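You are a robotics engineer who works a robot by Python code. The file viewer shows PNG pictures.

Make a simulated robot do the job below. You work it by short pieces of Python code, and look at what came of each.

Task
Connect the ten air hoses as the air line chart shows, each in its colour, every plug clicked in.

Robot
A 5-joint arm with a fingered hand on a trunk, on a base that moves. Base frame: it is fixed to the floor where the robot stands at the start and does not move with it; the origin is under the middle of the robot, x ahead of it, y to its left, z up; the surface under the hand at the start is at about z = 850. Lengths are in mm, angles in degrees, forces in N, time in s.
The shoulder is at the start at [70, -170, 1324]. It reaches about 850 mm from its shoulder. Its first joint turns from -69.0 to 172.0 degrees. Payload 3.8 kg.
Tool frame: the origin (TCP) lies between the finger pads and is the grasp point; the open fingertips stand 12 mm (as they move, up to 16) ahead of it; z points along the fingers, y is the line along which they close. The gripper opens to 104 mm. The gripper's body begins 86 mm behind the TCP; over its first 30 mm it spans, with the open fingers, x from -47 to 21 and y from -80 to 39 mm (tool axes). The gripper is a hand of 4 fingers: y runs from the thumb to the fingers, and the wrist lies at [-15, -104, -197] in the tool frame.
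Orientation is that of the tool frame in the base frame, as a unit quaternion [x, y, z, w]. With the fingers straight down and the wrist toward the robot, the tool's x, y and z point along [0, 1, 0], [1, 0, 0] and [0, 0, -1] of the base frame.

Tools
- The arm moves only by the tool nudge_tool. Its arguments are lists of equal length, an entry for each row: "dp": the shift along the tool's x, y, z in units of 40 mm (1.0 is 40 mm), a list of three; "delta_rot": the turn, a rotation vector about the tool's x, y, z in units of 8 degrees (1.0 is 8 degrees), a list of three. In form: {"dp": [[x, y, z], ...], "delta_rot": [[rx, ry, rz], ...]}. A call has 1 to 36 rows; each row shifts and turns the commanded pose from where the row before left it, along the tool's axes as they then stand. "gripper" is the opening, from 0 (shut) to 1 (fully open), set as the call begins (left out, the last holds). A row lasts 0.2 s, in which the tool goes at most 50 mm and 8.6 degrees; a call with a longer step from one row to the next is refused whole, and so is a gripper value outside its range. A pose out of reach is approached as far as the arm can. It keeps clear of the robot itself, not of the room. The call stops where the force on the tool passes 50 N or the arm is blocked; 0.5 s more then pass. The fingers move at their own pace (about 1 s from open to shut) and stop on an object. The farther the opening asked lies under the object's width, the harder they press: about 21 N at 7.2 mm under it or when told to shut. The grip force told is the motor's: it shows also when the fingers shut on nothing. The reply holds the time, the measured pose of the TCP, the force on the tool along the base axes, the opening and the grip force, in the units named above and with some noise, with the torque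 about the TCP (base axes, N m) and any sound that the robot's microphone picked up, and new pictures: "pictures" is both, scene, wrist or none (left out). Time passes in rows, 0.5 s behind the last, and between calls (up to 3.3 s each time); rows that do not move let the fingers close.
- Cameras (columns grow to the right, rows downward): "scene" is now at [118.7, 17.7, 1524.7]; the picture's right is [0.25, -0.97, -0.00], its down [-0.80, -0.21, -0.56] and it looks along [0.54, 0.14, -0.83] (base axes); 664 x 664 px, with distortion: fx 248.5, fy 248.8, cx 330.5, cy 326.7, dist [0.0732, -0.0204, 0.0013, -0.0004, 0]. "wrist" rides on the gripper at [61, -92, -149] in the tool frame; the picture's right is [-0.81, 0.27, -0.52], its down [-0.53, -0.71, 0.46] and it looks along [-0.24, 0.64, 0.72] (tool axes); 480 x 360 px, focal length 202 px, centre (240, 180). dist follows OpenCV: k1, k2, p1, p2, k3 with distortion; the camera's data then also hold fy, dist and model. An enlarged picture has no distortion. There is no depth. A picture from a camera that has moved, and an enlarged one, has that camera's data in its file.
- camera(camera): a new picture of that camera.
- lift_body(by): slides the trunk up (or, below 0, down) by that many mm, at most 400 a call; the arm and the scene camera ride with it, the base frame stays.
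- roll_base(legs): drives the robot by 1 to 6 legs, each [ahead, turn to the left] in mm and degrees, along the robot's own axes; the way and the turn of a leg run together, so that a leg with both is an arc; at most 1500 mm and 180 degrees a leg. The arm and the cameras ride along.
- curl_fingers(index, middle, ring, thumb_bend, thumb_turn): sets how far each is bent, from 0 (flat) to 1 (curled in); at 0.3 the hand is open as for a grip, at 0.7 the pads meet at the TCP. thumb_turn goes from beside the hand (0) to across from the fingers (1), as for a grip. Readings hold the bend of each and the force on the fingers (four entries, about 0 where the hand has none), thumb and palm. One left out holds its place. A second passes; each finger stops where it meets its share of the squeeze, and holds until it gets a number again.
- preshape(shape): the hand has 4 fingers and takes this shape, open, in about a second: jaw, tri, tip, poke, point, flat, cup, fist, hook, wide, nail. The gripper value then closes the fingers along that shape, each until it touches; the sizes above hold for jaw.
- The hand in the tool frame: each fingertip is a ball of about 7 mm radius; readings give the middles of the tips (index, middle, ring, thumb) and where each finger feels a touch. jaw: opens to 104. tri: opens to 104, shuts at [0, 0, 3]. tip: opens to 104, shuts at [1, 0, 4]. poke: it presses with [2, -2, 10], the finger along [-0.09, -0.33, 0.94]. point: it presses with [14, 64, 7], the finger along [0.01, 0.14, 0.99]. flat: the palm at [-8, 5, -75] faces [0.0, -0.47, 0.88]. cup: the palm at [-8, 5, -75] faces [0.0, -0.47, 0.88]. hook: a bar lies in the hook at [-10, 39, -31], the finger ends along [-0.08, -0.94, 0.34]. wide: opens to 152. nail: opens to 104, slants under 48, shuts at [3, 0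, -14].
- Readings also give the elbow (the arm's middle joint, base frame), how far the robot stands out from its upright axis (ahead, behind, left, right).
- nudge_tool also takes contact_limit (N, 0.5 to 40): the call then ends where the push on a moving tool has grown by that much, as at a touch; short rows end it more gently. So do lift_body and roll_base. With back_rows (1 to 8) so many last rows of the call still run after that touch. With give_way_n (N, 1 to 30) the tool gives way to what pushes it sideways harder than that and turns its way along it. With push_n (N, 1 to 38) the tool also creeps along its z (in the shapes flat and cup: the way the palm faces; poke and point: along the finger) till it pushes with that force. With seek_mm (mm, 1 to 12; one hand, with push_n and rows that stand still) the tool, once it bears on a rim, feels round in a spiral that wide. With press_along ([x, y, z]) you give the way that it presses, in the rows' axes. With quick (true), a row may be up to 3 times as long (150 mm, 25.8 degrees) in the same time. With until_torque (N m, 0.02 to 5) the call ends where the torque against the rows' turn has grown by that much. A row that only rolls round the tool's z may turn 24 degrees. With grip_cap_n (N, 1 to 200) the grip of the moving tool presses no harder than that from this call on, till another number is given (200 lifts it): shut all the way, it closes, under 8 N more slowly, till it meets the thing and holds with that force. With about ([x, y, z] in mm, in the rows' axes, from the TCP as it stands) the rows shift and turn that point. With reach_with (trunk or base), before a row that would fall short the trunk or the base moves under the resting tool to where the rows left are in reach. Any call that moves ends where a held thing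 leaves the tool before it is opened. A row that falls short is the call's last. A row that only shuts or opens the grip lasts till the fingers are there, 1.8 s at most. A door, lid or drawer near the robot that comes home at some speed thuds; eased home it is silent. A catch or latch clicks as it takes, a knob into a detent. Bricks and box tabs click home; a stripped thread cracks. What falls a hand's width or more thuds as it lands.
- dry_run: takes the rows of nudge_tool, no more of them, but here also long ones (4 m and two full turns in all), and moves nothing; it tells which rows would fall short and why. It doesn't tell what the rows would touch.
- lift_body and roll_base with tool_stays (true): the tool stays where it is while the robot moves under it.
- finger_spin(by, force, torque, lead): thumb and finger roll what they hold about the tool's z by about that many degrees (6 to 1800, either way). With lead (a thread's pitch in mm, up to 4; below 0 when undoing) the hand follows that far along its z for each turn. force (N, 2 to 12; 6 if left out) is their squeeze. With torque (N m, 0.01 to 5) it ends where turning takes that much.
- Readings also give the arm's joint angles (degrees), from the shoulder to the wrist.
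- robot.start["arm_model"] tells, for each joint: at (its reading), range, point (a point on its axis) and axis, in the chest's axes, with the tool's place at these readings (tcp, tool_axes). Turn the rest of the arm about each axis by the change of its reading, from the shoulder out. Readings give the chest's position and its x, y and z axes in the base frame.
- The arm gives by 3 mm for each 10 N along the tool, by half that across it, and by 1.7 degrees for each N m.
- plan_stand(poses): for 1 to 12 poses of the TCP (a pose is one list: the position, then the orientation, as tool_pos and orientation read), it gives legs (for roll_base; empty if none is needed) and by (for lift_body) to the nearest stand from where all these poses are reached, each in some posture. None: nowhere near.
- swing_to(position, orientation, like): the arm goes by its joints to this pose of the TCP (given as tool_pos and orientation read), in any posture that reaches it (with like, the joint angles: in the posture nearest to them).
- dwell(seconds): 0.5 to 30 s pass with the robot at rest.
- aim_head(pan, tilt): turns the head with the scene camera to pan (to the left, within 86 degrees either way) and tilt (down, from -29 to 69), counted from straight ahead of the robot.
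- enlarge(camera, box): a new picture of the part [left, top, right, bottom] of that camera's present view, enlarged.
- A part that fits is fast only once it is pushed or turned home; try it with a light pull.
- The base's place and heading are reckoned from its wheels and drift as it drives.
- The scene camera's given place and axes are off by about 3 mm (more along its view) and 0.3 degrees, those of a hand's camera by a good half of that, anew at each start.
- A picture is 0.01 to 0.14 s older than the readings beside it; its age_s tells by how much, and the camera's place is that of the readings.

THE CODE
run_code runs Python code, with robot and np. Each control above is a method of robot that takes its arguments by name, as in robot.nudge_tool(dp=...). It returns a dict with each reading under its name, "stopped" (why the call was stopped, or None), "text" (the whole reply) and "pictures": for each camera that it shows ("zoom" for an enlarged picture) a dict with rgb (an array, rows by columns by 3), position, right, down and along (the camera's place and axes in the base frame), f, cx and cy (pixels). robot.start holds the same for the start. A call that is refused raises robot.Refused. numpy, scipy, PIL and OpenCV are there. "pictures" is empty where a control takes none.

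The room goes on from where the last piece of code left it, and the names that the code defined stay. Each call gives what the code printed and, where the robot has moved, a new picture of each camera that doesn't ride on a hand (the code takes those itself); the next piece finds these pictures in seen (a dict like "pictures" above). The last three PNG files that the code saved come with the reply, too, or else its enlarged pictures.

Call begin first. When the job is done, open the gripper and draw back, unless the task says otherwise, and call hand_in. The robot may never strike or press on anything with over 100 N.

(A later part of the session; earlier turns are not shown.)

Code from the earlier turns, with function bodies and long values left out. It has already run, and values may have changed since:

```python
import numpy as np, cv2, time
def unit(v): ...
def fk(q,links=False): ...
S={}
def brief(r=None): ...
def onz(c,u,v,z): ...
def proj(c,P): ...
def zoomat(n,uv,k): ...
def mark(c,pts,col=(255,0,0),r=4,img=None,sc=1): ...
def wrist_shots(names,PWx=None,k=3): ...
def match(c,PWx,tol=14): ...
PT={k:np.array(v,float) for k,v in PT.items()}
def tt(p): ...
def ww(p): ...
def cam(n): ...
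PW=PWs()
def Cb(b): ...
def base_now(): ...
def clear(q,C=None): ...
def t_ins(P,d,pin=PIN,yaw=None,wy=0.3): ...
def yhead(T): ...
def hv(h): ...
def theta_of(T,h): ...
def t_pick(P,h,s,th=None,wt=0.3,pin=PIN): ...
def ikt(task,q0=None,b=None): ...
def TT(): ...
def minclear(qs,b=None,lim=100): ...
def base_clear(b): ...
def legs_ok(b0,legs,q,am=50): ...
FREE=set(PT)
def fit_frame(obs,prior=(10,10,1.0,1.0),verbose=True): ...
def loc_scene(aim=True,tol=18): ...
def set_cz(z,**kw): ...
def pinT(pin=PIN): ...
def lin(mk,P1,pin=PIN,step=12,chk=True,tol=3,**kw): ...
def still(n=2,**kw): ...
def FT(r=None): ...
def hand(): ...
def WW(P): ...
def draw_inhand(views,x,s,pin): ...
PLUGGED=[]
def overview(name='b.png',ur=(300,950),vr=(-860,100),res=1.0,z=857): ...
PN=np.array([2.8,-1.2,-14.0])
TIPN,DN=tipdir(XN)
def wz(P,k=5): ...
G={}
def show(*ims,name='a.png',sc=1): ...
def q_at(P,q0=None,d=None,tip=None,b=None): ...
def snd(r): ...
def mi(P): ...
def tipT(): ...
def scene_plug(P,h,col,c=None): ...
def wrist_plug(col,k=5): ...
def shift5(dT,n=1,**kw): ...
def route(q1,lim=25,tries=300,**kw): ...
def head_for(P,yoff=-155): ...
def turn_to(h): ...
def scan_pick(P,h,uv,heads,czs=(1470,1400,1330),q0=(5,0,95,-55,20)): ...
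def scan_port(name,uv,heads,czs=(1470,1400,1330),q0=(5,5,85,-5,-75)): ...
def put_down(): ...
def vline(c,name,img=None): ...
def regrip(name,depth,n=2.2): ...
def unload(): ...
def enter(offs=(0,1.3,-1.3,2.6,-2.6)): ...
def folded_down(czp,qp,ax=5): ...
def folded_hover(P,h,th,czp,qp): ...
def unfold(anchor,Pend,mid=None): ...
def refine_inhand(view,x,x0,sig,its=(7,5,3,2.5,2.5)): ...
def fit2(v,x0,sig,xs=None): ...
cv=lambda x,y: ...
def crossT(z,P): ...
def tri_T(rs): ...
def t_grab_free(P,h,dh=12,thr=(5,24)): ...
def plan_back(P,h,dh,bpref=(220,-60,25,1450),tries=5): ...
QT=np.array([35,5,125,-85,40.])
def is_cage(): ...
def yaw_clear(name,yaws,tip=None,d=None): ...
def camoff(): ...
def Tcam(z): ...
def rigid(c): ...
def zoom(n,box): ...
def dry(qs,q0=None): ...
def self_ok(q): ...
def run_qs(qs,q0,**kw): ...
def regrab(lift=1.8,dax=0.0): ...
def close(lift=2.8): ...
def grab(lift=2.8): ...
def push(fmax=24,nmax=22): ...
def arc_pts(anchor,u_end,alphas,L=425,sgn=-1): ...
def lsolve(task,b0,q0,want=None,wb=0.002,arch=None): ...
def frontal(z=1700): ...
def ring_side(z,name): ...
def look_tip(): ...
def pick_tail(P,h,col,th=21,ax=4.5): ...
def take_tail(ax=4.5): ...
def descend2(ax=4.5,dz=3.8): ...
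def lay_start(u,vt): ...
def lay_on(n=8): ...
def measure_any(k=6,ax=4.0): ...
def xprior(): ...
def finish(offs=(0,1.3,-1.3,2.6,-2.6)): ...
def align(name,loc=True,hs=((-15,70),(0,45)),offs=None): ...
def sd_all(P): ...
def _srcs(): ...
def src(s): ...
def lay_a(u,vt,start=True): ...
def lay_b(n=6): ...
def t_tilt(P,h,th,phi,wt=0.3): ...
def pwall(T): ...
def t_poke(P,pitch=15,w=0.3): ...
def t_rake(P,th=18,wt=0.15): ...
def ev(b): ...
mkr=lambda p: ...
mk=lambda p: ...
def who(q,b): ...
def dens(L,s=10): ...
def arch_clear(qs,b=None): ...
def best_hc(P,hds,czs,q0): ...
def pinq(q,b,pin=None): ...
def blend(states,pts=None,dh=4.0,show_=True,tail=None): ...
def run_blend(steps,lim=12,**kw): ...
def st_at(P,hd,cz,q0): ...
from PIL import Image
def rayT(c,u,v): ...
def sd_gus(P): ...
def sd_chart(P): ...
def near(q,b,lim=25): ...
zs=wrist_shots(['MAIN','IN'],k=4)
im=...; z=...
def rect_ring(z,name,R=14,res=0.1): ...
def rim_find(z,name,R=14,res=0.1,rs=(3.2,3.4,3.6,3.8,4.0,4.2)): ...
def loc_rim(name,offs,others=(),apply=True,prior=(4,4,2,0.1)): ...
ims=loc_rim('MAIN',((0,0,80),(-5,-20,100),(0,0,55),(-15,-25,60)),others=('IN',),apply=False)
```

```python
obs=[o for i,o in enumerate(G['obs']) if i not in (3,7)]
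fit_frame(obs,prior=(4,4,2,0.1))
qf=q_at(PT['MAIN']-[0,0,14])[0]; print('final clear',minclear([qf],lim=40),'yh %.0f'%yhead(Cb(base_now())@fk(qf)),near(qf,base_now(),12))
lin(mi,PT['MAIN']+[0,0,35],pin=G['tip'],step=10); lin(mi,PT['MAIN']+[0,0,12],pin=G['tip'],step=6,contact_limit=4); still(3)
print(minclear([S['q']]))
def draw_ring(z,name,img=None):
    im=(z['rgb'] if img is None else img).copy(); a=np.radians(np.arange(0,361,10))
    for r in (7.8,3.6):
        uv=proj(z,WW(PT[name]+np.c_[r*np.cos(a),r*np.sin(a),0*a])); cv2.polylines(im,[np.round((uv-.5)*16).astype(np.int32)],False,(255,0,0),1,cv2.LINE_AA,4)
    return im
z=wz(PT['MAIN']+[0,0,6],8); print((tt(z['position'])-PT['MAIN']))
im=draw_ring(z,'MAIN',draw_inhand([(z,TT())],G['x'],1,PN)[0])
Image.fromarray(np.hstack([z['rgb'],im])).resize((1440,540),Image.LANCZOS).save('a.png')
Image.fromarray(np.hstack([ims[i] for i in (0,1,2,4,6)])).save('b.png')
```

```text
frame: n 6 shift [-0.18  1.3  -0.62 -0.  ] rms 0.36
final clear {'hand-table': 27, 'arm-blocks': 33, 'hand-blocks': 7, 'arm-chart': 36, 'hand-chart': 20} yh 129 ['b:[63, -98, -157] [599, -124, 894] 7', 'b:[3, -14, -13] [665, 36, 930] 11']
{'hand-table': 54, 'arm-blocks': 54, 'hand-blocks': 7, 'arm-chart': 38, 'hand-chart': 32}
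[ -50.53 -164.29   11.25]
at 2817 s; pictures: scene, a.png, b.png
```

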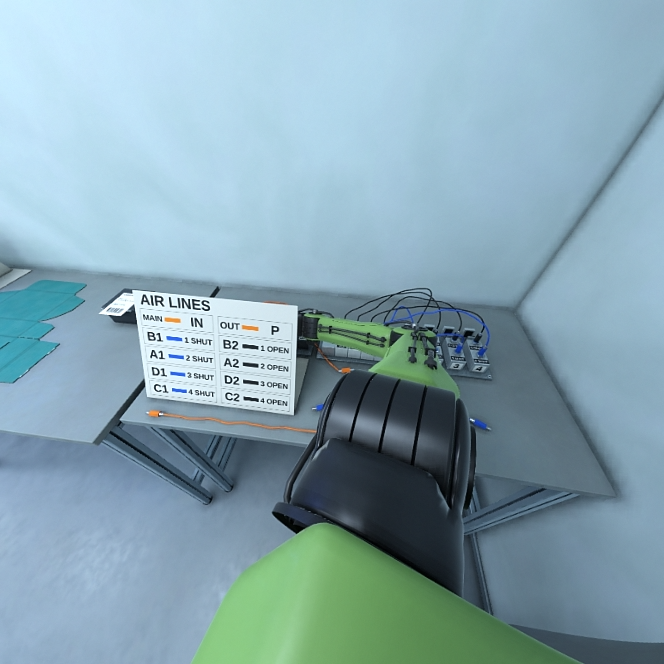

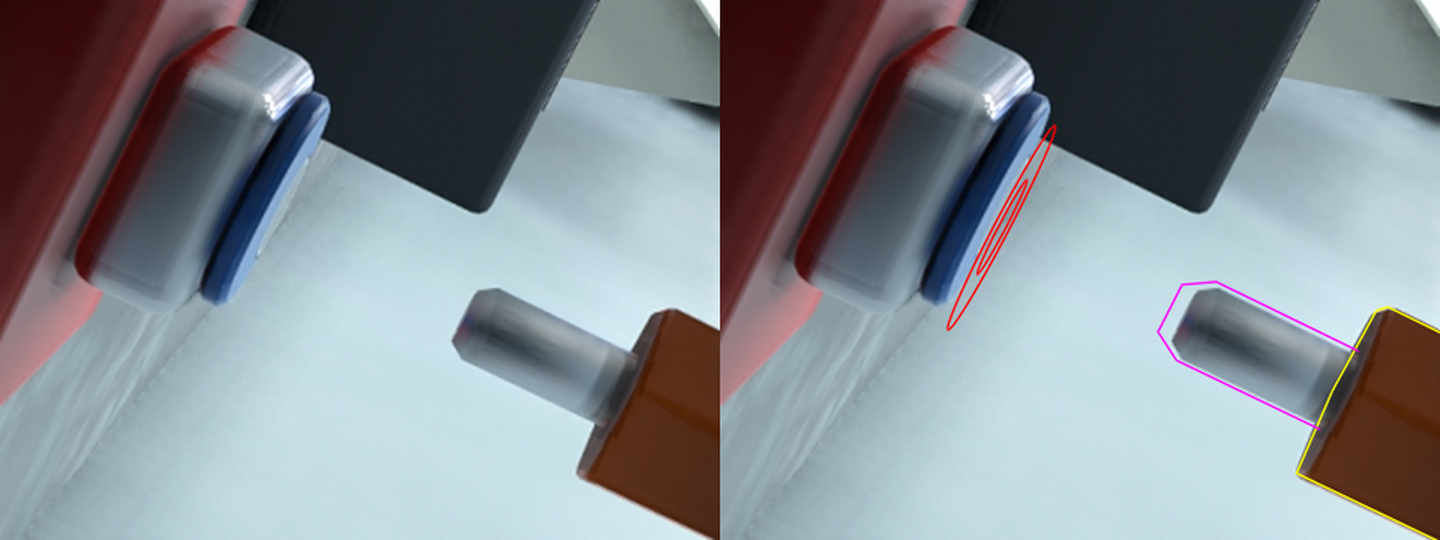

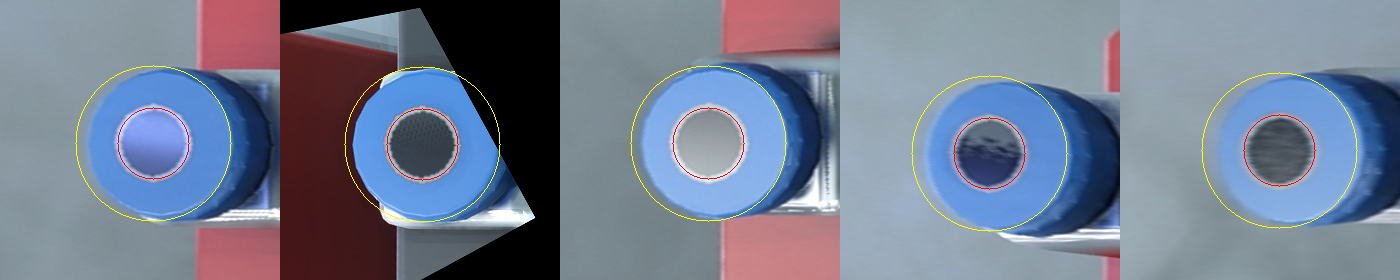

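```python
z2=dict(z); z2['position']=(z['position']+z['raw_position'])/2
fit_frame(obs+[(z2,'MAIN',188.9,138.2)]*3,prior=(4,4,2,0.1))
lin(mi,PT['MAIN']+[0,0,6],pin=G['tip'],step=4,contact_limit=4,chk=False); still(2)
ok=enter(); print(ok,minclear([S['q']])); show(G['img'],cam('wrist')['rgb'])
```

```text
frame: n 9 shift [ 0.09 -0.4   0.14 -0.01] rms 0.30
  side -1.5 depth -1.4 z 5.8 ring True sc 0.53 n 4.9 th 9 tilt 0.1
  side 0.7 depth 0.7 z 1.3 ring True sc 0.53 n 4.9 th 9 tilt 0.3
  side -1.0 depth 0.5 z 3.0 ring True sc 0.54 n 4.9 th 9 tilt 0.1
  side 0.1 depth 0.9 z 2.3 ring True sc 0.54 n 4.9 th 9 tilt 0.2
probe 0 depth -7.0 [0.31 0.02 3.47]
True {'arm-table': 86, 'hand-table': 35, 'arm-blocks': 41, 'hand-blocks': 7, 'arm-chart': 33, 'hand-chart': 22}
at 2826 s; pictures: scene, a.png
```

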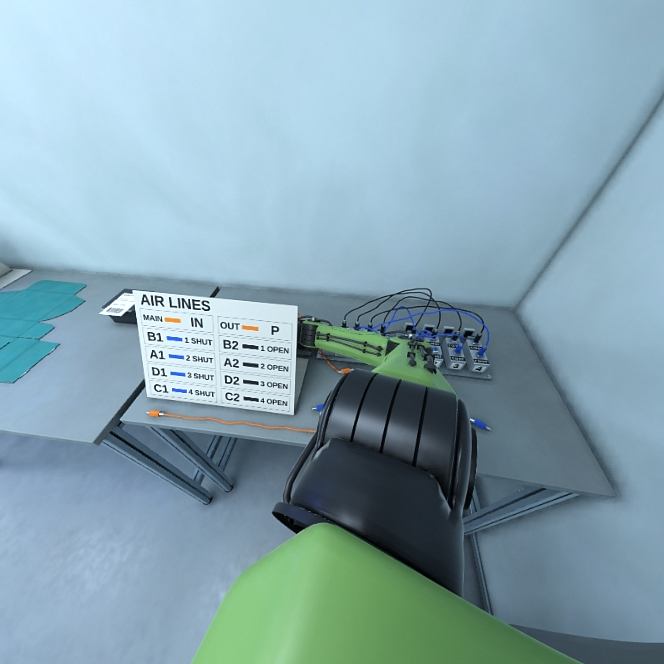

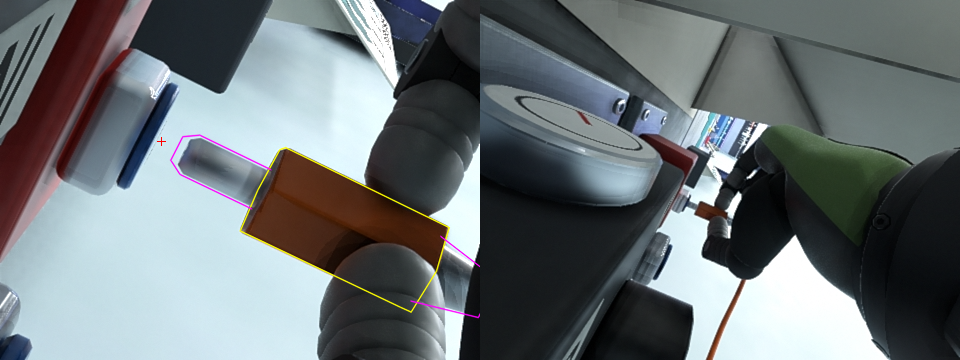

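```python
z=wz(PT['MAIN']+[0,0,8],8); im=draw_ring(z,'MAIN',draw_inhand([(z,TT())],G['x'],1,PN)[0])
Image.fromarray(np.hstack([z['rgb'],im])).resize((1440,540),Image.LANCZOS).save('a.png'); print(FT(),tipT()-PT['MAIN'],S['r']['ft_torque'])
```

```text
[0.31 0.02 3.47] [-1.16  0.39 -7.02] [-0.01, 0.01, 0.01]
at 2826 s; pictures: a.png
```

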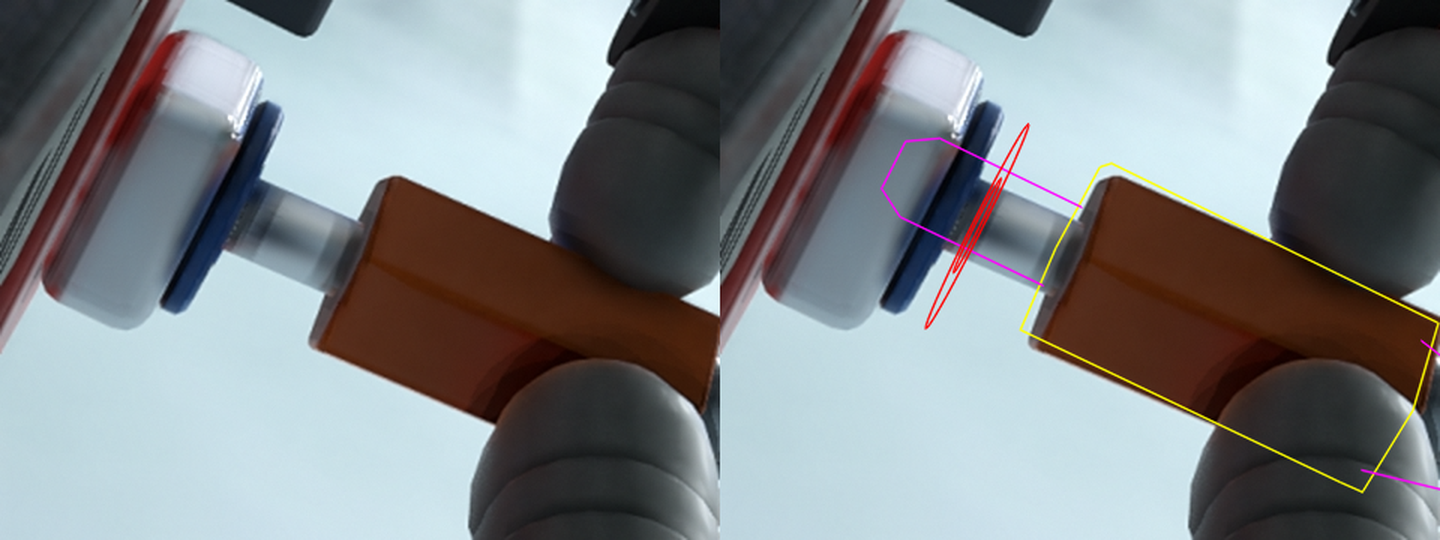

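```python
ok=push(fmax=17.5,nmax=12); print(ok)
show(vline(wz(PT['MAIN']+[0,0,14],5),'MAIN'),cam('wrist')['rgb'])
```

```text
['heard: snap']
-8.2:4(1,-1) -8.6:7(1,-2) -11.3:9(2,-1) -12.6:10(1,-1) -11.3:12(1,-1) -14.9:9(1,-1) grip 3.0 21.1 [[2.2, 3.8, -9.2], None, None, [0.9, -9.1, -7.0]]
True
at 2832 s; pictures: scene, a.png
```

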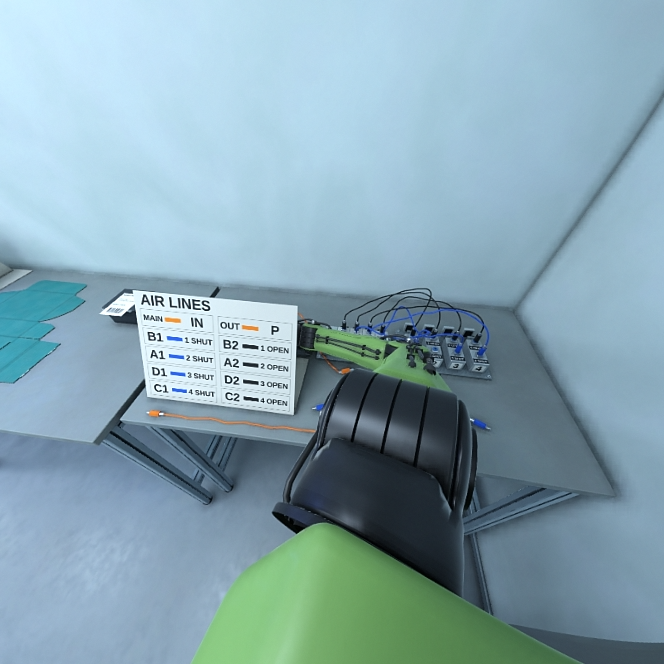

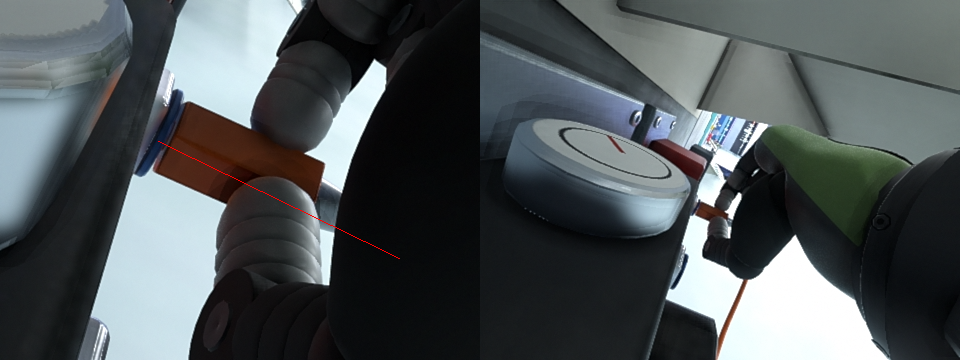

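```python
open('/workdir/runs/start0/lib58.py','w').write('''
def pull_open(op=0.22):
    name=G['port']; F=FT(); z0=None
    for i in range(12):
        r=shift5([0,0,max(1.2,min(4,F[2]*0.4))]); r=still(2); F=FT()
        if z0 is None and F[2]<1: z0=tipT()[2]
        if F[2]<-3.5: break
    print('pull',F,'rose %.1f'%(tipT()[2]-(z0 or 0)),snd(r)); im=wz(tipT()+[0,0,20],5)
    if F[2]>-3.5: raise RuntimeError('does not hold')
    shift5([0,0,F[2]*0.4]); still(4,gripper=op)
    PLUGGED.append(name); FREE.discard(name); return im
def try_offs(offs):
    hd=unit(np.cross([0,0,-1],TT()[:3,1])); sdv=np.cross([0,0,1],hd); P0=tipT(); out=[]; q=S['q']
    for o in offs:
        P=P0+hd*o[0]+sdv*o[1]+[0,0,o[2]]; q,e=q_at(P,q); out.append(P)
        print(o,P.round(0),q.round(0),'e %.1f'%e,'yh %.0f'%yhead(Cb(base_now())@fk(q)),minclear([q],lim=40),round(arch_clear([q])),near(q,base_now(),12))
    return out
''')
exec(open('/workdir/runs/start0/lib58.py').read())
im=pull_open()
Ps=try_offs(((-10,0,5),(-20,0,12),(-24,0,30),(-26,0,60),(-30,-10,90)))
show(im['rgb'])
```

```text
pull [ 0.36  0.33 -4.54] rose -0.7 []
(-10, 0, 5) [652.  41. 902.] [-11.  53.  80.  16. -32.] e 0.0 yh 132 {'hand-table': 32, 'arm-blocks': 35, 'hand-blocks': 3, 'hand-chart': 17} 15 ['b:[3, -14, -13] [657, 30, 935] 3', 'b:[3, 14, -13] [638, 50, 935] 7', 'b:[63, -98, -157] [601, -135, 899] 10']
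(-20, 0, 12) [644.  35. 909.] [-14.  56.  81.  20. -30.] e 0.0 yh 136 {'hand-table': 39, 'arm-blocks': 39, 'hand-blocks': 6, 'hand-chart': 15} 5 ['b:[63, -98, -157] [606, -144, 906] 6', 'b:[3, -14, -13] [650, 24, 942] 11']
(-24, 0, 30) [641.  33. 927.] [-16.  60.  81.  25. -27.] e 0.0 yh 141 {'hand-blocks': 10, 'hand-chart': 18} -6 ['b:[63, -98, -157] [618, -149, 924] 10']
(-26, 0, 60) [639.  31. 957.] [-17.  66.  80.  32. -22.] e 0.0 yh 148 {'hand-blocks': 36, 'hand-chart': 30} 4 []
(-30, -10, 90) [642.  21. 987.] [-18.  72.  76.  44. -19.] e 0.0 yh 156 {'hand-chart': 39} 16 []
at 2839 s; pictures: scene, a.png
```

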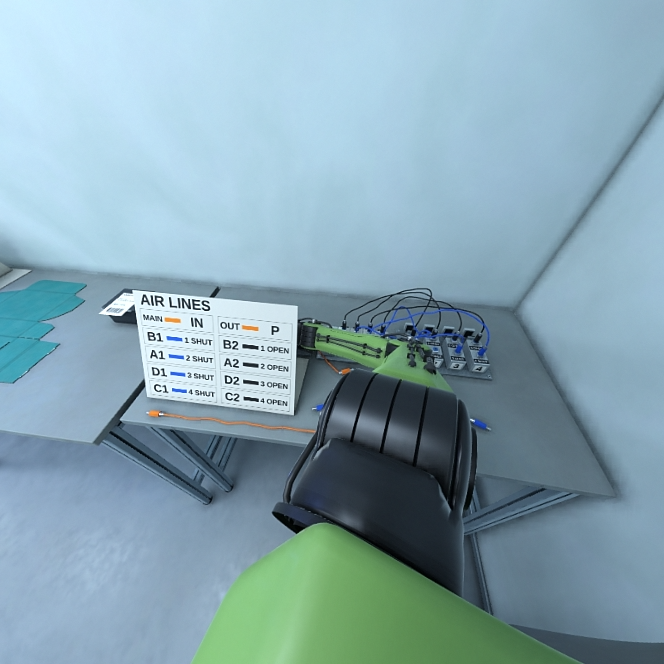

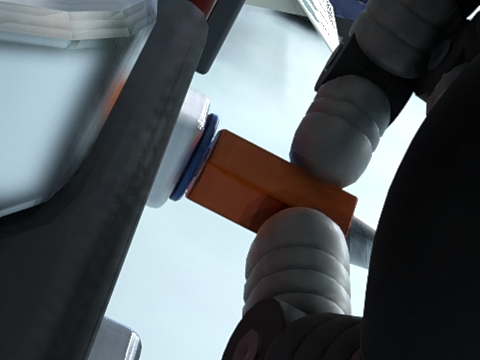

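```python
Ps=try_offs(((-10,0,6),(-20,0,17),(-22,0,36),(-24,0,65),(-24,-3,100)))
for P_ in Ps:
    r=lin(mi,P_,pin=G['tip'],step=6,chk=False,contact_limit=5)
    if r['stopped']: brief(); break
print(FT(),minclear([S['q']]),pinT(PN))
c=cam('scene'); show(cam('wrist')['rgb'],zoomat('scene',proj(c,ww([600,-130,980])),3)['rgb'])
```

```text
(-10, 0, 6) [652.  41. 903.] [-11.  53.  80.  16. -32.] e 0.0 yh 132 {'hand-table': 33, 'arm-blocks': 35, 'hand-blocks': 3, 'hand-chart': 18} 14 ['b:[3, -14, -13] [657, 30, 936] 3', 'b:[3, 14, -13] [638, 50, 936] 7', 'b:[63, -98, -157] [602, -135, 900] 9']
(-20, 0, 17) [644.  35. 914.] [-14.  57.  81.  21. -29.] e 0.0 yh 137 {'hand-blocks': 6, 'hand-chart': 16} 1 ['b:[63, -98, -157] [609, -145, 911] 6', 'b:[3, -14, -13] [650, 24, 947] 11']
(-22, 0, 36) [642.  34. 933.] [-16.  61.  81.  25. -26.] e 0.0 yh 141 {'hand-blocks': 15, 'hand-chart': 21} -5 []
(-24, 0, 65) [641.  33. 962.] [-17.  67.  80.  32. -22.] e 0.0 yh 148 {'hand-chart': 33} 8 []
(-24, -3, 100) [643.  30. 997.] [-18.  73.  78.  41. -17.] e 0.0 yh 155 {'hand-chart': 34} 27 []
[-0.17  0.62 -0.5 ] {'arm-blocks': 91, 'hand-blocks': 72, 'arm-chart': 68, 'hand-chart': 34} [ 641.3    25.75 1029.6 ]
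at 2847 s; pictures: scene, a.png
```

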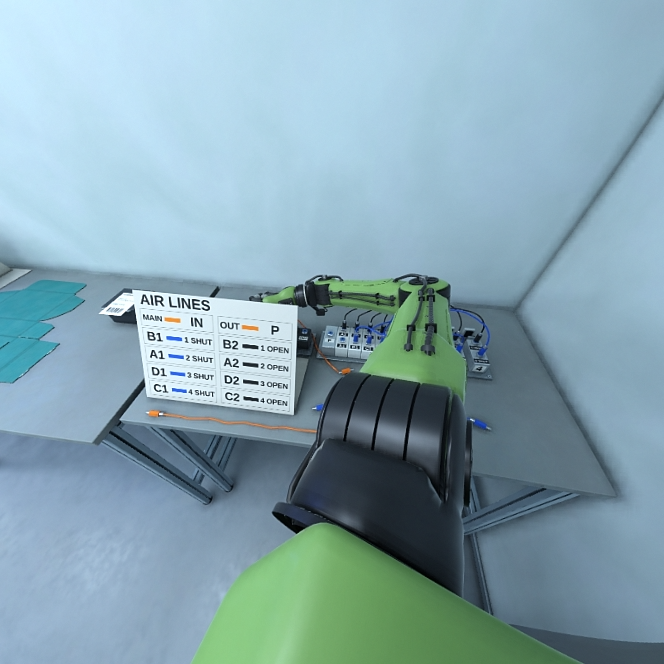

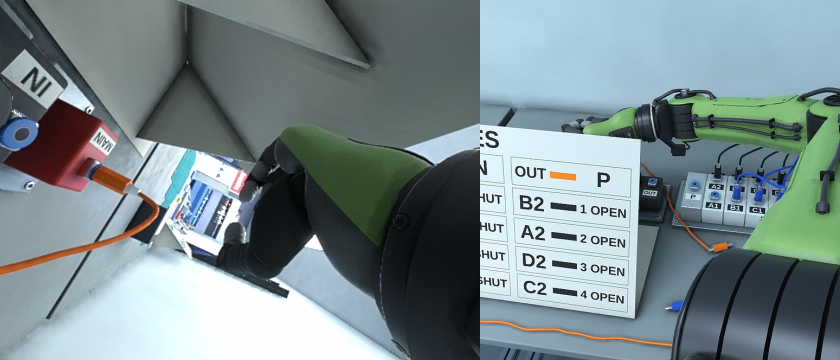

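```python
lin(mi,tipT()+[18,0,15],pin=G['tip'],step=8)
b=base_now(); ms=[]
for cz in range(1290,1481,20):
    b[3]=cz; ms.append(min(v for k,v in clear(S['q'],b).items() if k!='self'))
print(np.round(ms))
if min(ms)>20:
    set_cz(1478,contact_limit=6); brief()
    print(legs_ok(base_now(),[[0,-35]],S['q'],am=20),pinT(PN))
```

```text
[ 40.  36.  37.  33.  38.  49.  64.  81.  98. 116.]
t 2860.7 p [590.8, 297.5, 1236.5] q [-16.2  74.7  75.2  42.8 -15.3] F [0.6, 0.4, -0.6] w 21.8 ff 0.0 base [147.0, -299.5, 98.4] cz 1479.4 stop None
103.1169003012119 [ 658.39   25.54 1236.21]
at 2861 s; pictures: scene
```

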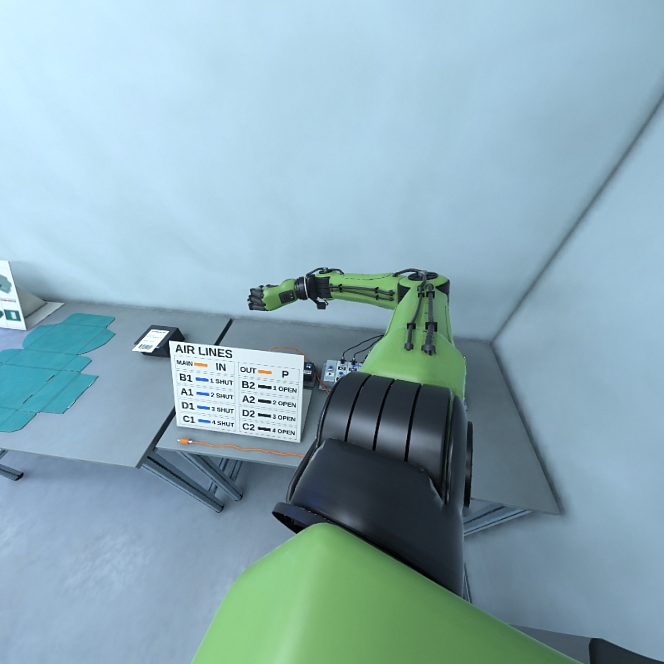

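```python
turn_to(50); route(np.array([20,35,110,-40,10.])); turn_to(20); route(np.array(QT,float)); turn_to(-3)
c=loc_scene(); overview('b.png',ur=(330,830),vr=(-660,100),res=0.7)
```

```text
frame: n 4 shift [ 1.22  1.36  0.01 -0.11] rms 0.02
at 2874 s; pictures: scene, b.png
```

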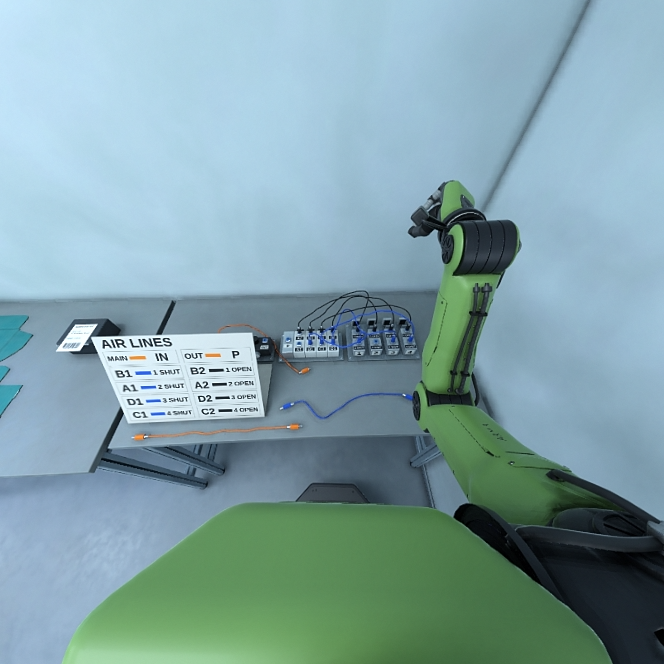

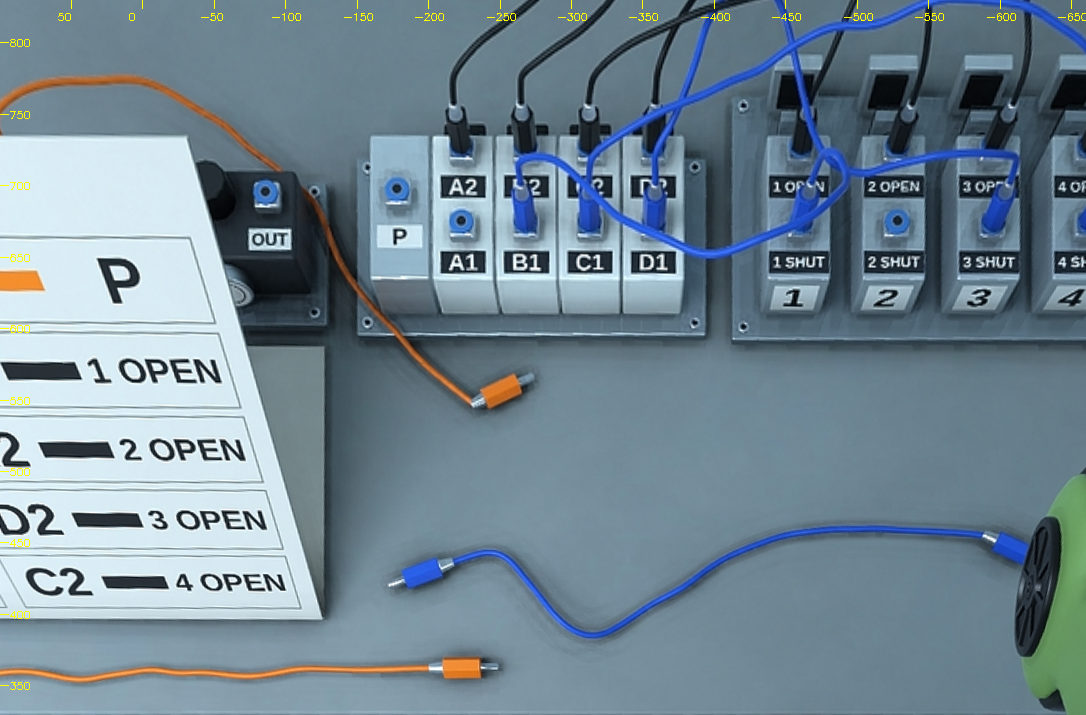

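```python
Pt,ht,im=scene_plug((557,-252),-65,'orange')
hr=ht+180; IX3=np.array([0.3,44.4,3.9])
for hd in (15,22,30,38):
    b=base_now(); b[2]=hd
    for cz in (1478,1420):
        b[3]=cz
        q,e=ikt(t_pick(np.r_[Pt[:2],859],hr,1,5,wt=0.01,pin=PN),np.array([5,5,75,-35,20.]),b); T=Cb(b)@fk(q)
        q2,e2=ikt(t_pick(np.array([485,-285,859.]),85,1,5,wt=0.01,pin=PN),q,b); T2=Cb(b)@fk(q2)
        print(hd,cz,q,'e %.1f th %.0f'%(e,theta_of(T,hr)),minclear([q],b,lim=50),round(arch_clear([q],b)),'|',q2,'th %.0f'%theta_of(T2,85),minclear([q2],b,lim=50),round(arch_clear([q2],b)))
show(im)
```

```text
scene plug [ 556.83 -250.41  856.5 ] -64.4 0.68
15 1478 [ 15.9   -7.58  54.7  -34.34 -10.61] e 0.0 th 1 {'hand-table': 0, 'hand-blocks': 4, 'self': -15} 12 | [ -3.09  -6.33  74.56 -29.52  24.75] th 22 {'hand-table': 0, 'self': 4} 82
15 1420 [ 12.1   -8.48  72.23 -48.23 -10.96] e 0.0 th 2 {'hand-table': 0, 'hand-blocks': 4, 'self': -13} 11 | [ -6.41  -7.36  89.96 -41.43  24.07] th 23 {'hand-table': 0, 'self': 1} 82
22 1478 [ 11.93  -2.21  61.32 -36.32  -3.95] e 0.1 th -0 {'hand-table': 0, 'hand-blocks': 4, 'self': 11} 12 | [ -6.28  -0.74  77.99 -28.9   34.53] th 23 {'hand-table': 0, 'self': 24} 82
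22 1420 [  8.77  -2.49  77.67 -49.52  -4.05] e 0.0 th 0 {'hand-table': 0, 'hand-blocks': 4, 'self': 12} 12 | [ -9.45  -0.86  93.24 -40.94  34.44] th 23 {'hand-table': 0, 'self': 21} 82
30 1478 [  7.19   4.29  67.46 -37.86   4.81] e 0.1 th -1 {'hand-table': 0, 'hand-blocks': 4, 'self': 41} 13 | [-10.77   6.    80.75 -26.24  47.24] th 26 {'hand-table': 0, 'self': 41} 83
30 1420 [  4.41   4.85  82.98 -50.63   5.01] e 0.1 th -2 {'hand-table': 0, 'hand-blocks': 4, 'self': 45} 13 | [-14.11   7.12  96.1  -38.61  48.04] th 25 {'hand-table': 0, 'self': 35} 83
38 1478 [  1.89  11.1   72.37 -38.72  14.82] e 0.1 th -2 {'hand-table': 0, 'hand-blocks': 4} 13 | [-16.34  13.04  80.92 -18.33  62.86] th 32 {'hand-table': 0} 83
38 1420 [ -0.8   12.63  87.4  -51.35  15.41] e 0.1 th -4 {'hand-table': 0, 'hand-blocks': 4} 14 | [-20.66  15.9   96.78 -30.54  65.45] th 31 {'hand-table': 0} 83
at 2874 s; pictures: a.png
```

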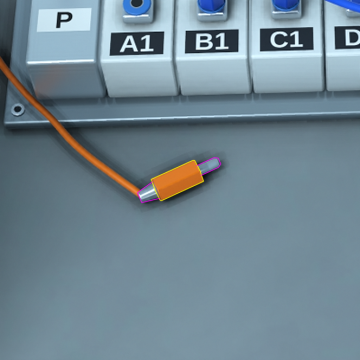

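```python
turn_to(27)
G.update(P=Pt.copy(),h=ht,th=0)
mk=lambda p:t_pick(p,G['h']+180,1,0,wt=0.01,pin=PN)
q1,e=ikt(mk(np.r_[Pt[:2]-[25,8],1000]),np.array([3,2,95,-68,0.])); print(q1,e,minclear([q1]),arch_clear([q1]))
route(q1,gripper=0.24)
lin(mk,np.r_[Pt[:2]-hv(hr)[:2]*28-[6,0],908],pin=PN,contact_limit=5); brief(); still(2)
im=wrist_plug('orange'); show(im,cam('wrist')['rgb'])
```

```text
[  1.8    1.77 102.71 -67.53   1.31] 0.010373558385374898 {'hand-blocks': 85, 'hand-chart': 100, 'self': 33} 26.074419526820357
t 2884.7 p [630.8, -30.7, 892.6] q [  5.8   4.2  79.3 -48.    1.3] F [-0.1, -0.4, 0.0] w 23.0 ff 0.0 base [146.1, -299.6, 50.5] cz 1477.8 stop None
   >> joints allow a turn about the tool's z of: [0.0, 0.0]
wrist plug [ 556.5  -252.06  856.5 ] -64.7 0.65 moved [-0.33 -1.65  0.  ]
at 2885 s; pictures: scene, a.png
```

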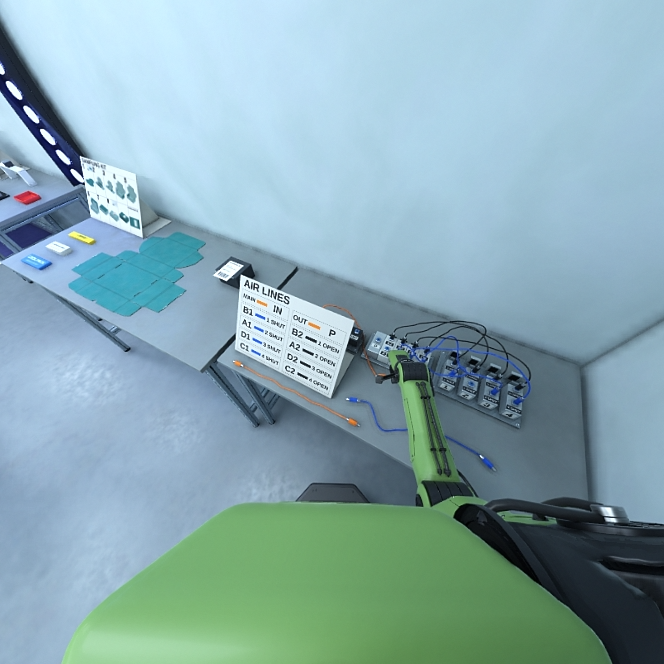

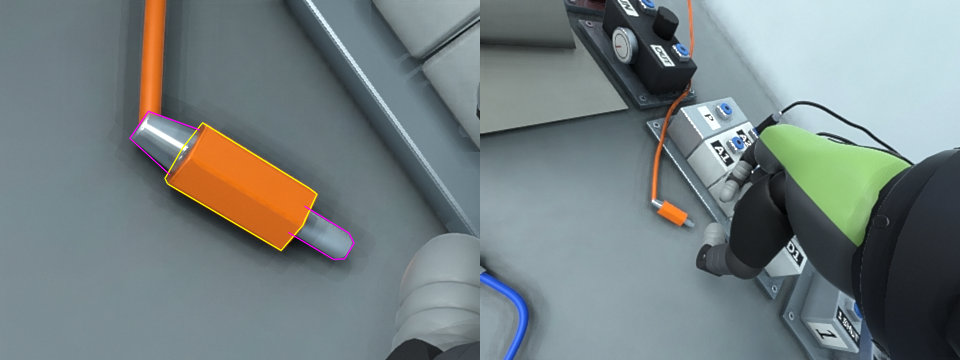

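```python
hr=G['h']+180; Pg=G['P']-hv(hr-90)*2.0
for z_,st in ((30,8),(12,5),(4.3,2.5)):
    lin(mk,Pg+[0,0,z_],pin=PN,step=st,contact_limit=3,chk=False,tol=4)
    if S['r']['stopped']: brief(); raise RuntimeError('touch')
still(2); print(pinT(PN)-Pg,FT())
still(10,gripper=0.0,grip_cap_n=8); hand()
lin(mk,pinT(PN)+[-4,0,14],pin=PN,step=3,chk=False,contact_limit=3)
i0=cam('wrist')['rgb']
for P_,hh in (((530,-258,875),108),((510,-264,876),100)):
    mk2=lambda p:t_pick(p,hh,1,0,wt=0.01,pin=PN)
    lin(mk2,np.array(P_,float),pin=PN,step=4,chk=False,contact_limit=2); still(2); print(pinT(PN),FT(),S['r']['width'])
hand(); show(i0,cam('wrist')['rgb'])
```

```text
[-0.69  0.43  4.69] [-2.23 -0.61 -0.48]
w 7.1 ff 8.0 fF [8.2, 0.0, 0.1, 0.0, 7.8, 0.1] tips [4.3, 10.5, -12.6] [3.6, -14.0, -14.8]
[ 530.59 -258.13  875.2 ] [-0.25  0.31  0.11] 6.4
[ 508.22 -264.09  875.69] [ 0.27  0.25 -0.49] 6.3
w 6.3 ff 7.9 fF [7.6, 0.0, 0.0, 0.1, 7.3, 0.1] tips [2.5, 9.7, -12.8] [2.5, -13.9, -15.1]
at 2899 s; pictures: scene, a.png
```

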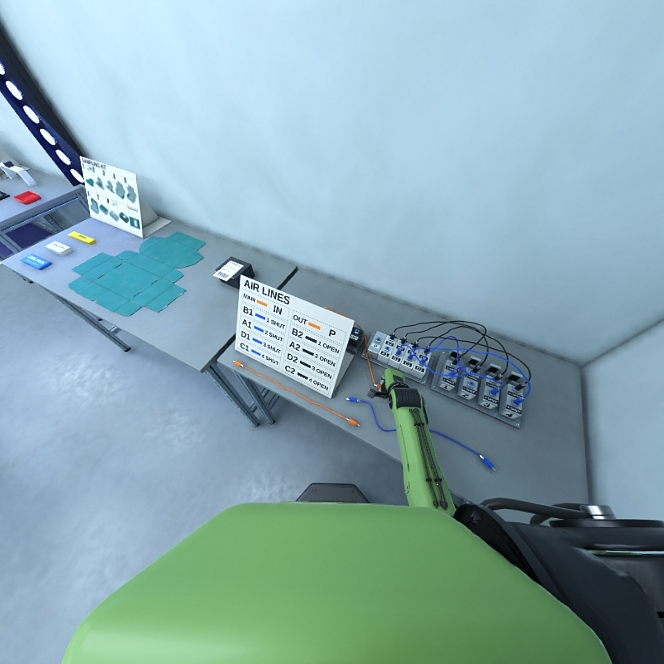

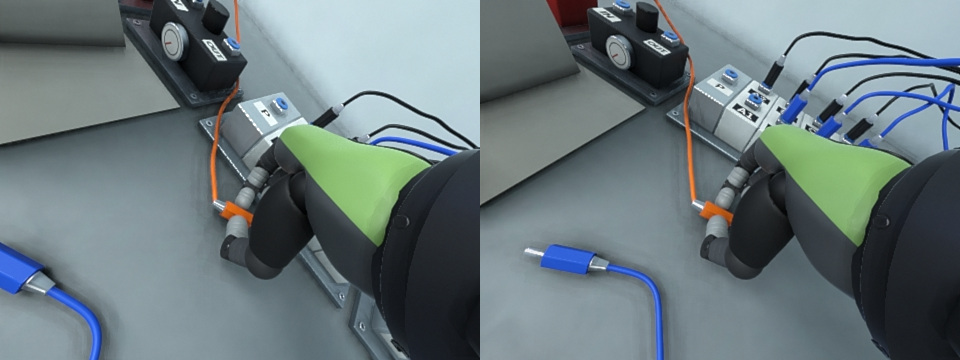

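```python
for Pt_,ht_ in (((505,-268),-85),((495,-275),-92),((488,-280),-97),((480,-275),-100)):
    print(Pt_,ht_)
    tk=t_grab_free(np.array(Pt_,float),ht_,dh=6)
    for b0 in ((100,-200,15,1476),(95,-295,27,1476)):
        b,q=lsolve(tk,b0,np.array([19,0,48,-108,-148.]),arch=12,wb=0.006); who(q,b)
```

```text
(505, -268) -85
theta 22 arch 3 cost 5.2 b [ 117. -236.   25. 1470.] q [  21.   -0.   46. -108. -146.] yh 179 err 0.2 {'hand-table': 0, 'arm-chart': 41, 'self': 13} {}
     []
theta 23 arch 4 cost 4.1 b [ 117. -254.   27. 1467.] q [  22.   -1.   44. -108. -144.] yh 179 err 0.2 {'hand-table': 0, 'arm-chart': 41, 'self': 10} {}
     []
(495, -275) -92
theta 18 arch 7 cost 1.2 b [ 109. -186.   15. 1467.] q [  22.   -1.   46. -108. -150.] yh 172 err 0.1 {'hand-table': 0, 'arm-blocks': 49, 'self': 9} {}
     []
theta 24 arch 10 cost 0.3 b [ 101. -360.   30. 1433.] q [  32.   -7.   33. -108. -135.] yh 179 err 0.1 {'hand-table': 0, 'arm-chart': 45, 'self': 10} {}
     []
(488, -280) -97
theta 19 arch 11 cost 0.1 b [ 104. -196.   17. 1471.] q [  21.   -0.   47. -108. -150.] yh 174 err 0.0 {'hand-table': 0, 'arm-blocks': 51, 'arm-chart': 58, 'self': 13} {}
     []
theta 24 arch 12 cost 0.1 b [  98. -296.   27. 1473.] q [  30.   -3.   28. -101. -140.] yh 177 err 0.1 {'hand-table': 0, 'arm-chart': 45, 'self': 14} {}
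     []
(480, -275) -100
theta 20 arch 12 cost 0.0 b [  94. -198.   16. 1479.] q [  26.   -2.   36. -103. -146.] yh 170 err 0.0 {'hand-table': 0, 'arm-blocks': 51, 'arm-chart': 56, 'self': 10} {}
     []
theta 21 arch 16 cost 0.0 b [ 100. -295.   20. 1471.] q [  33.   -8.   22.  -97. -138.] yh 171 err 0.0 {'hand-table': 0, 'arm-blocks': 53, 'arm-chart': 57, 'self': 10} {}
     []
at 2899 s; pictures: none, as the robot has not moved
```

```python
for P_,hh in (((496,-272,877),92),((486,-278,878),84)):
    mk2=lambda p:t_pick(p,hh,1,0,wt=0.01,pin=PN)
    lin(mk2,np.array(P_,float),pin=PN,step=4,chk=False,contact_limit=2); still(2); print(pinT(PN),FT(),S['r']['width'],theta_of(TT(),hh))
i0=cam('wrist')['rgb']
lin(mk2,np.array([486,-278,862.]),pin=PN,step=2,contact_limit=2.5,chk=False,tol=6); brief(); print(pinT(PN))
still(6,gripper=0.25)
lin(mk2,pinT(PN)+[0,0,25],pin=PN,step=6,chk=False,tol=6)
lin(mk2,pinT(PN)+[0,-25,45],pin=PN,tol=6); still(2)
G.update(P=np.array([486,-278,856.5]),h=-96); w=cam('wrist')
try: im=wrist_plug('orange'); show(i0,w['rgb'],im)
except Exception as ex: print(ex); show(i0,w['rgb'])
```

```text
[ 498.45 -273.58  878.3 ] [ 0.33  0.56 -0.32] 6.3 17.942070266831973
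[ 484.29 -277.31  876.31] [ 1.51  1.16 -0.16] 6.3 26.281393483236975
t 2905.0 p [556.4, -57.9, 849.8] q [ -8.7   2.6  80.1 -27.2  43. ] F [1.2, 1.3, 0.8] w 6.2 ff 8.0 base [146.1, -299.6, 50.5] cz 1478.3 stop stopped in row 8: the force on the tool changed by as much as was asked; the commanded pose now lies on the row's line, as far along as the tool got
   >> touch: [[1.9, 4.5, -9.8], -, -, [1.3, -8.0, -9.6]] | joints allow a turn about the tool's z of: [0.0, 0.0] | stopped in row 8: the force on the tool changed by as much as was asked; the commanded pose now lies on the row's line, as far along as the tool got
[ 486.15 -277.89  863.81]
wrist plug [ 490.03 -272.42  856.5 ] -114.8 0.56 moved [4.03 5.58 0.  ]
at 2911 s; pictures: scene, a.png
```

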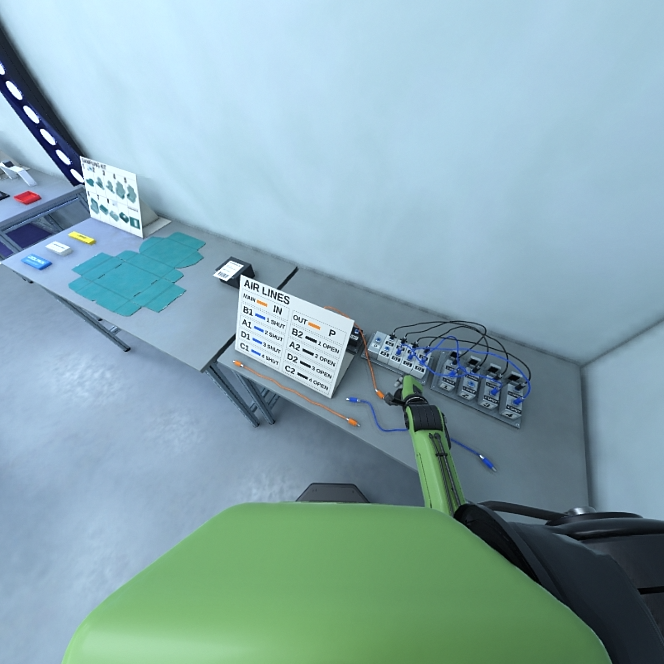

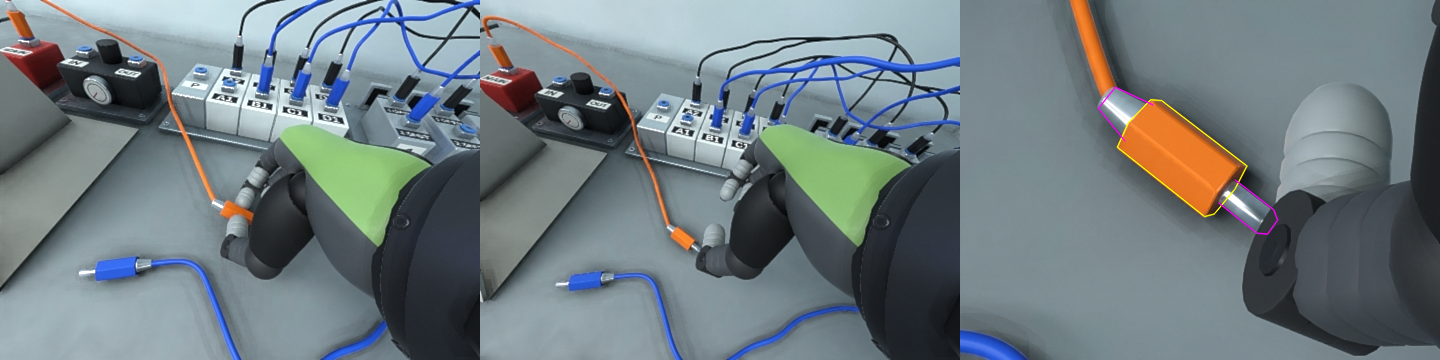

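```python
Pt,ht=G['P'].copy(),G['h']
lin(mk2,pinT(PN)+[-20,0,80],pin=PN,tol=8); route(np.array(QT,float))
for dh in (3,8,12):
    tk=t_grab_free(Pt,ht,dh=dh)
    for b0 in ((100,-200,10,1476),(95,-280,20,1476)):
        b,q=lsolve(tk,b0,np.array([19,0,48,-108,-148.]),arch=8,wb=0.006); who(q,b)
print('IN')
TIP7=PN+(TIPN-PN)*(np.linalg.norm(TIPN-PN)+2.5)/np.linalg.norm(TIPN-PN)
for uv in ((110,-200),(100,-240),(100,-290),(60,-200)):
    best=[]
    for hd in range(44,80,3):
        for cz in (1300,1350,1400,1450):
            b=np.array([uv[0],uv[1],hd,cz],float); q,e=ikt(t_ins(PT['IN']-[0,0,13],DN,pin=TIP7),np.array([-14,29,82,13,-55.]),b)
            if e>0.5 or q[1]<-8 or base_clear(b)['col']<35: continue
            c=clear(q,b); a=arch_clear([q],b); best.append((min(c['arm-chart']-10,c['hand-chart'],c['arm-blocks'],c['hand-blocks']+25,a+20,c['self']+30),hd,cz,q.round(0),round(yhead(Cb(b)@fk(q))),round(c['arm-chart']),round(c['hand-blocks']),round(a)))
    best.sort(key=lambda o:-o[0]); print(uv,[(round(o[0]),)+o[1:] for o in best[:3]])
```

```text
theta 24 arch -5 cost 11.9 b [ 109. -195.    9. 1466.] q [  32.   -5.   25. -100. -136.] yh 159 err 0.7 {'hand-table': 0, 'arm-blocks': 35, 'self': 13} {}
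     ['box3 pt12 [ 618. -225. 1019.] r50 d-5']
theta 24 arch -5 cost 11.9 b [ 110. -230.   10. 1459.] q [  33.   -8.   24. -100. -133.] yh 159 err 0.7 {'hand-table': 0, 'arm-blocks': 35, 'self': 10} {}
     ['box3 pt12 [ 618. -225. 1019.] r50 d-5']
theta 24 arch 4 cost 1.1 b [ 103. -198.   13. 1472.] q [  33.   -4.   23.  -99. -139.] yh 163 err 0.2 {'hand-table': 0, 'arm-blocks': 40, 'arm-chart': 59, 'self': 21} {}
     ['box3 pt12 [ 615. -215. 1019.] r50 d4']
theta 24 arch 4 cost 1.1 b [ 110. -258.   14. 1460.] q [  33.   -8.   24. -100. -134.] yh 163 err 0.2 {'hand-table': 0, 'arm-blocks': 40, 'self': 10} {}
     ['box3 pt12 [ 615. -215. 1019.] r50 d4']
theta 24 arch 8 cost 0.2 b [ 103. -197.   15. 1471.] q [  29.   -3.   30. -102. -140.] yh 165 err 0.2 {'hand-table': 0, 'arm-blocks': 43, 'arm-chart': 56, 'self': 15} {}
     []
theta 24 arch 8 cost 0.2 b [ 110. -271.   16. 1460.] q [  33.   -8.   24. -100. -134.] yh 165 err 0.2 {'hand-table': 0, 'arm-blocks': 43, 'self': 10} {}
     []
IN
(110, -200) [(16, 62, 1400, array([-27.,  40.,  82.,  31., -48.]), 129, 84, -2, 0), (14, 65, 1450, array([-23.,  34.,  69.,  38., -52.]), 127, 78, 3, 11), (13, 68, 1450, array([-25.,  37.,  65.,  45., -50.]), 133, 88, -12, -6)]
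(100, -240) [(16, 65, 1400, array([-24.,  39.,  80.,  29., -47.]), 130, 85, -3, -4), (15, 68, 1450, array([-20.,  34.,  67.,  37., -51.]), 128, 81, 1, 8), (12, 65, 1450, array([-18.,  31.,  70.,  31., -53.]), 123, 65, 3, 26)]
(100, -290) [(15, 71, 1450, array([-16.,  33.,  65.,  34., -51.]), 129, 81, 0, 7), (13, 62, 1300, array([-21.,  45., 102.,   5., -42.]), 126, 75, 3, -6), (12, 68, 1400, array([-20.,  37.,  80.,  24., -48.]), 129, 83, -1, -8)]
(60, -200) [(15, 65, 1400, array([-24.,  45.,  70.,  40., -43.]), 132, 88, -10, -3), (15, 68, 1450, array([-19.,  38.,  56.,  46., -47.]), 129, 75, 0, 7), (15, 56, 1300, array([-25.,  53.,  95.,  19., -36.]), 128, 80, 1, 0)]
at 2916 s; pictures: scene
```

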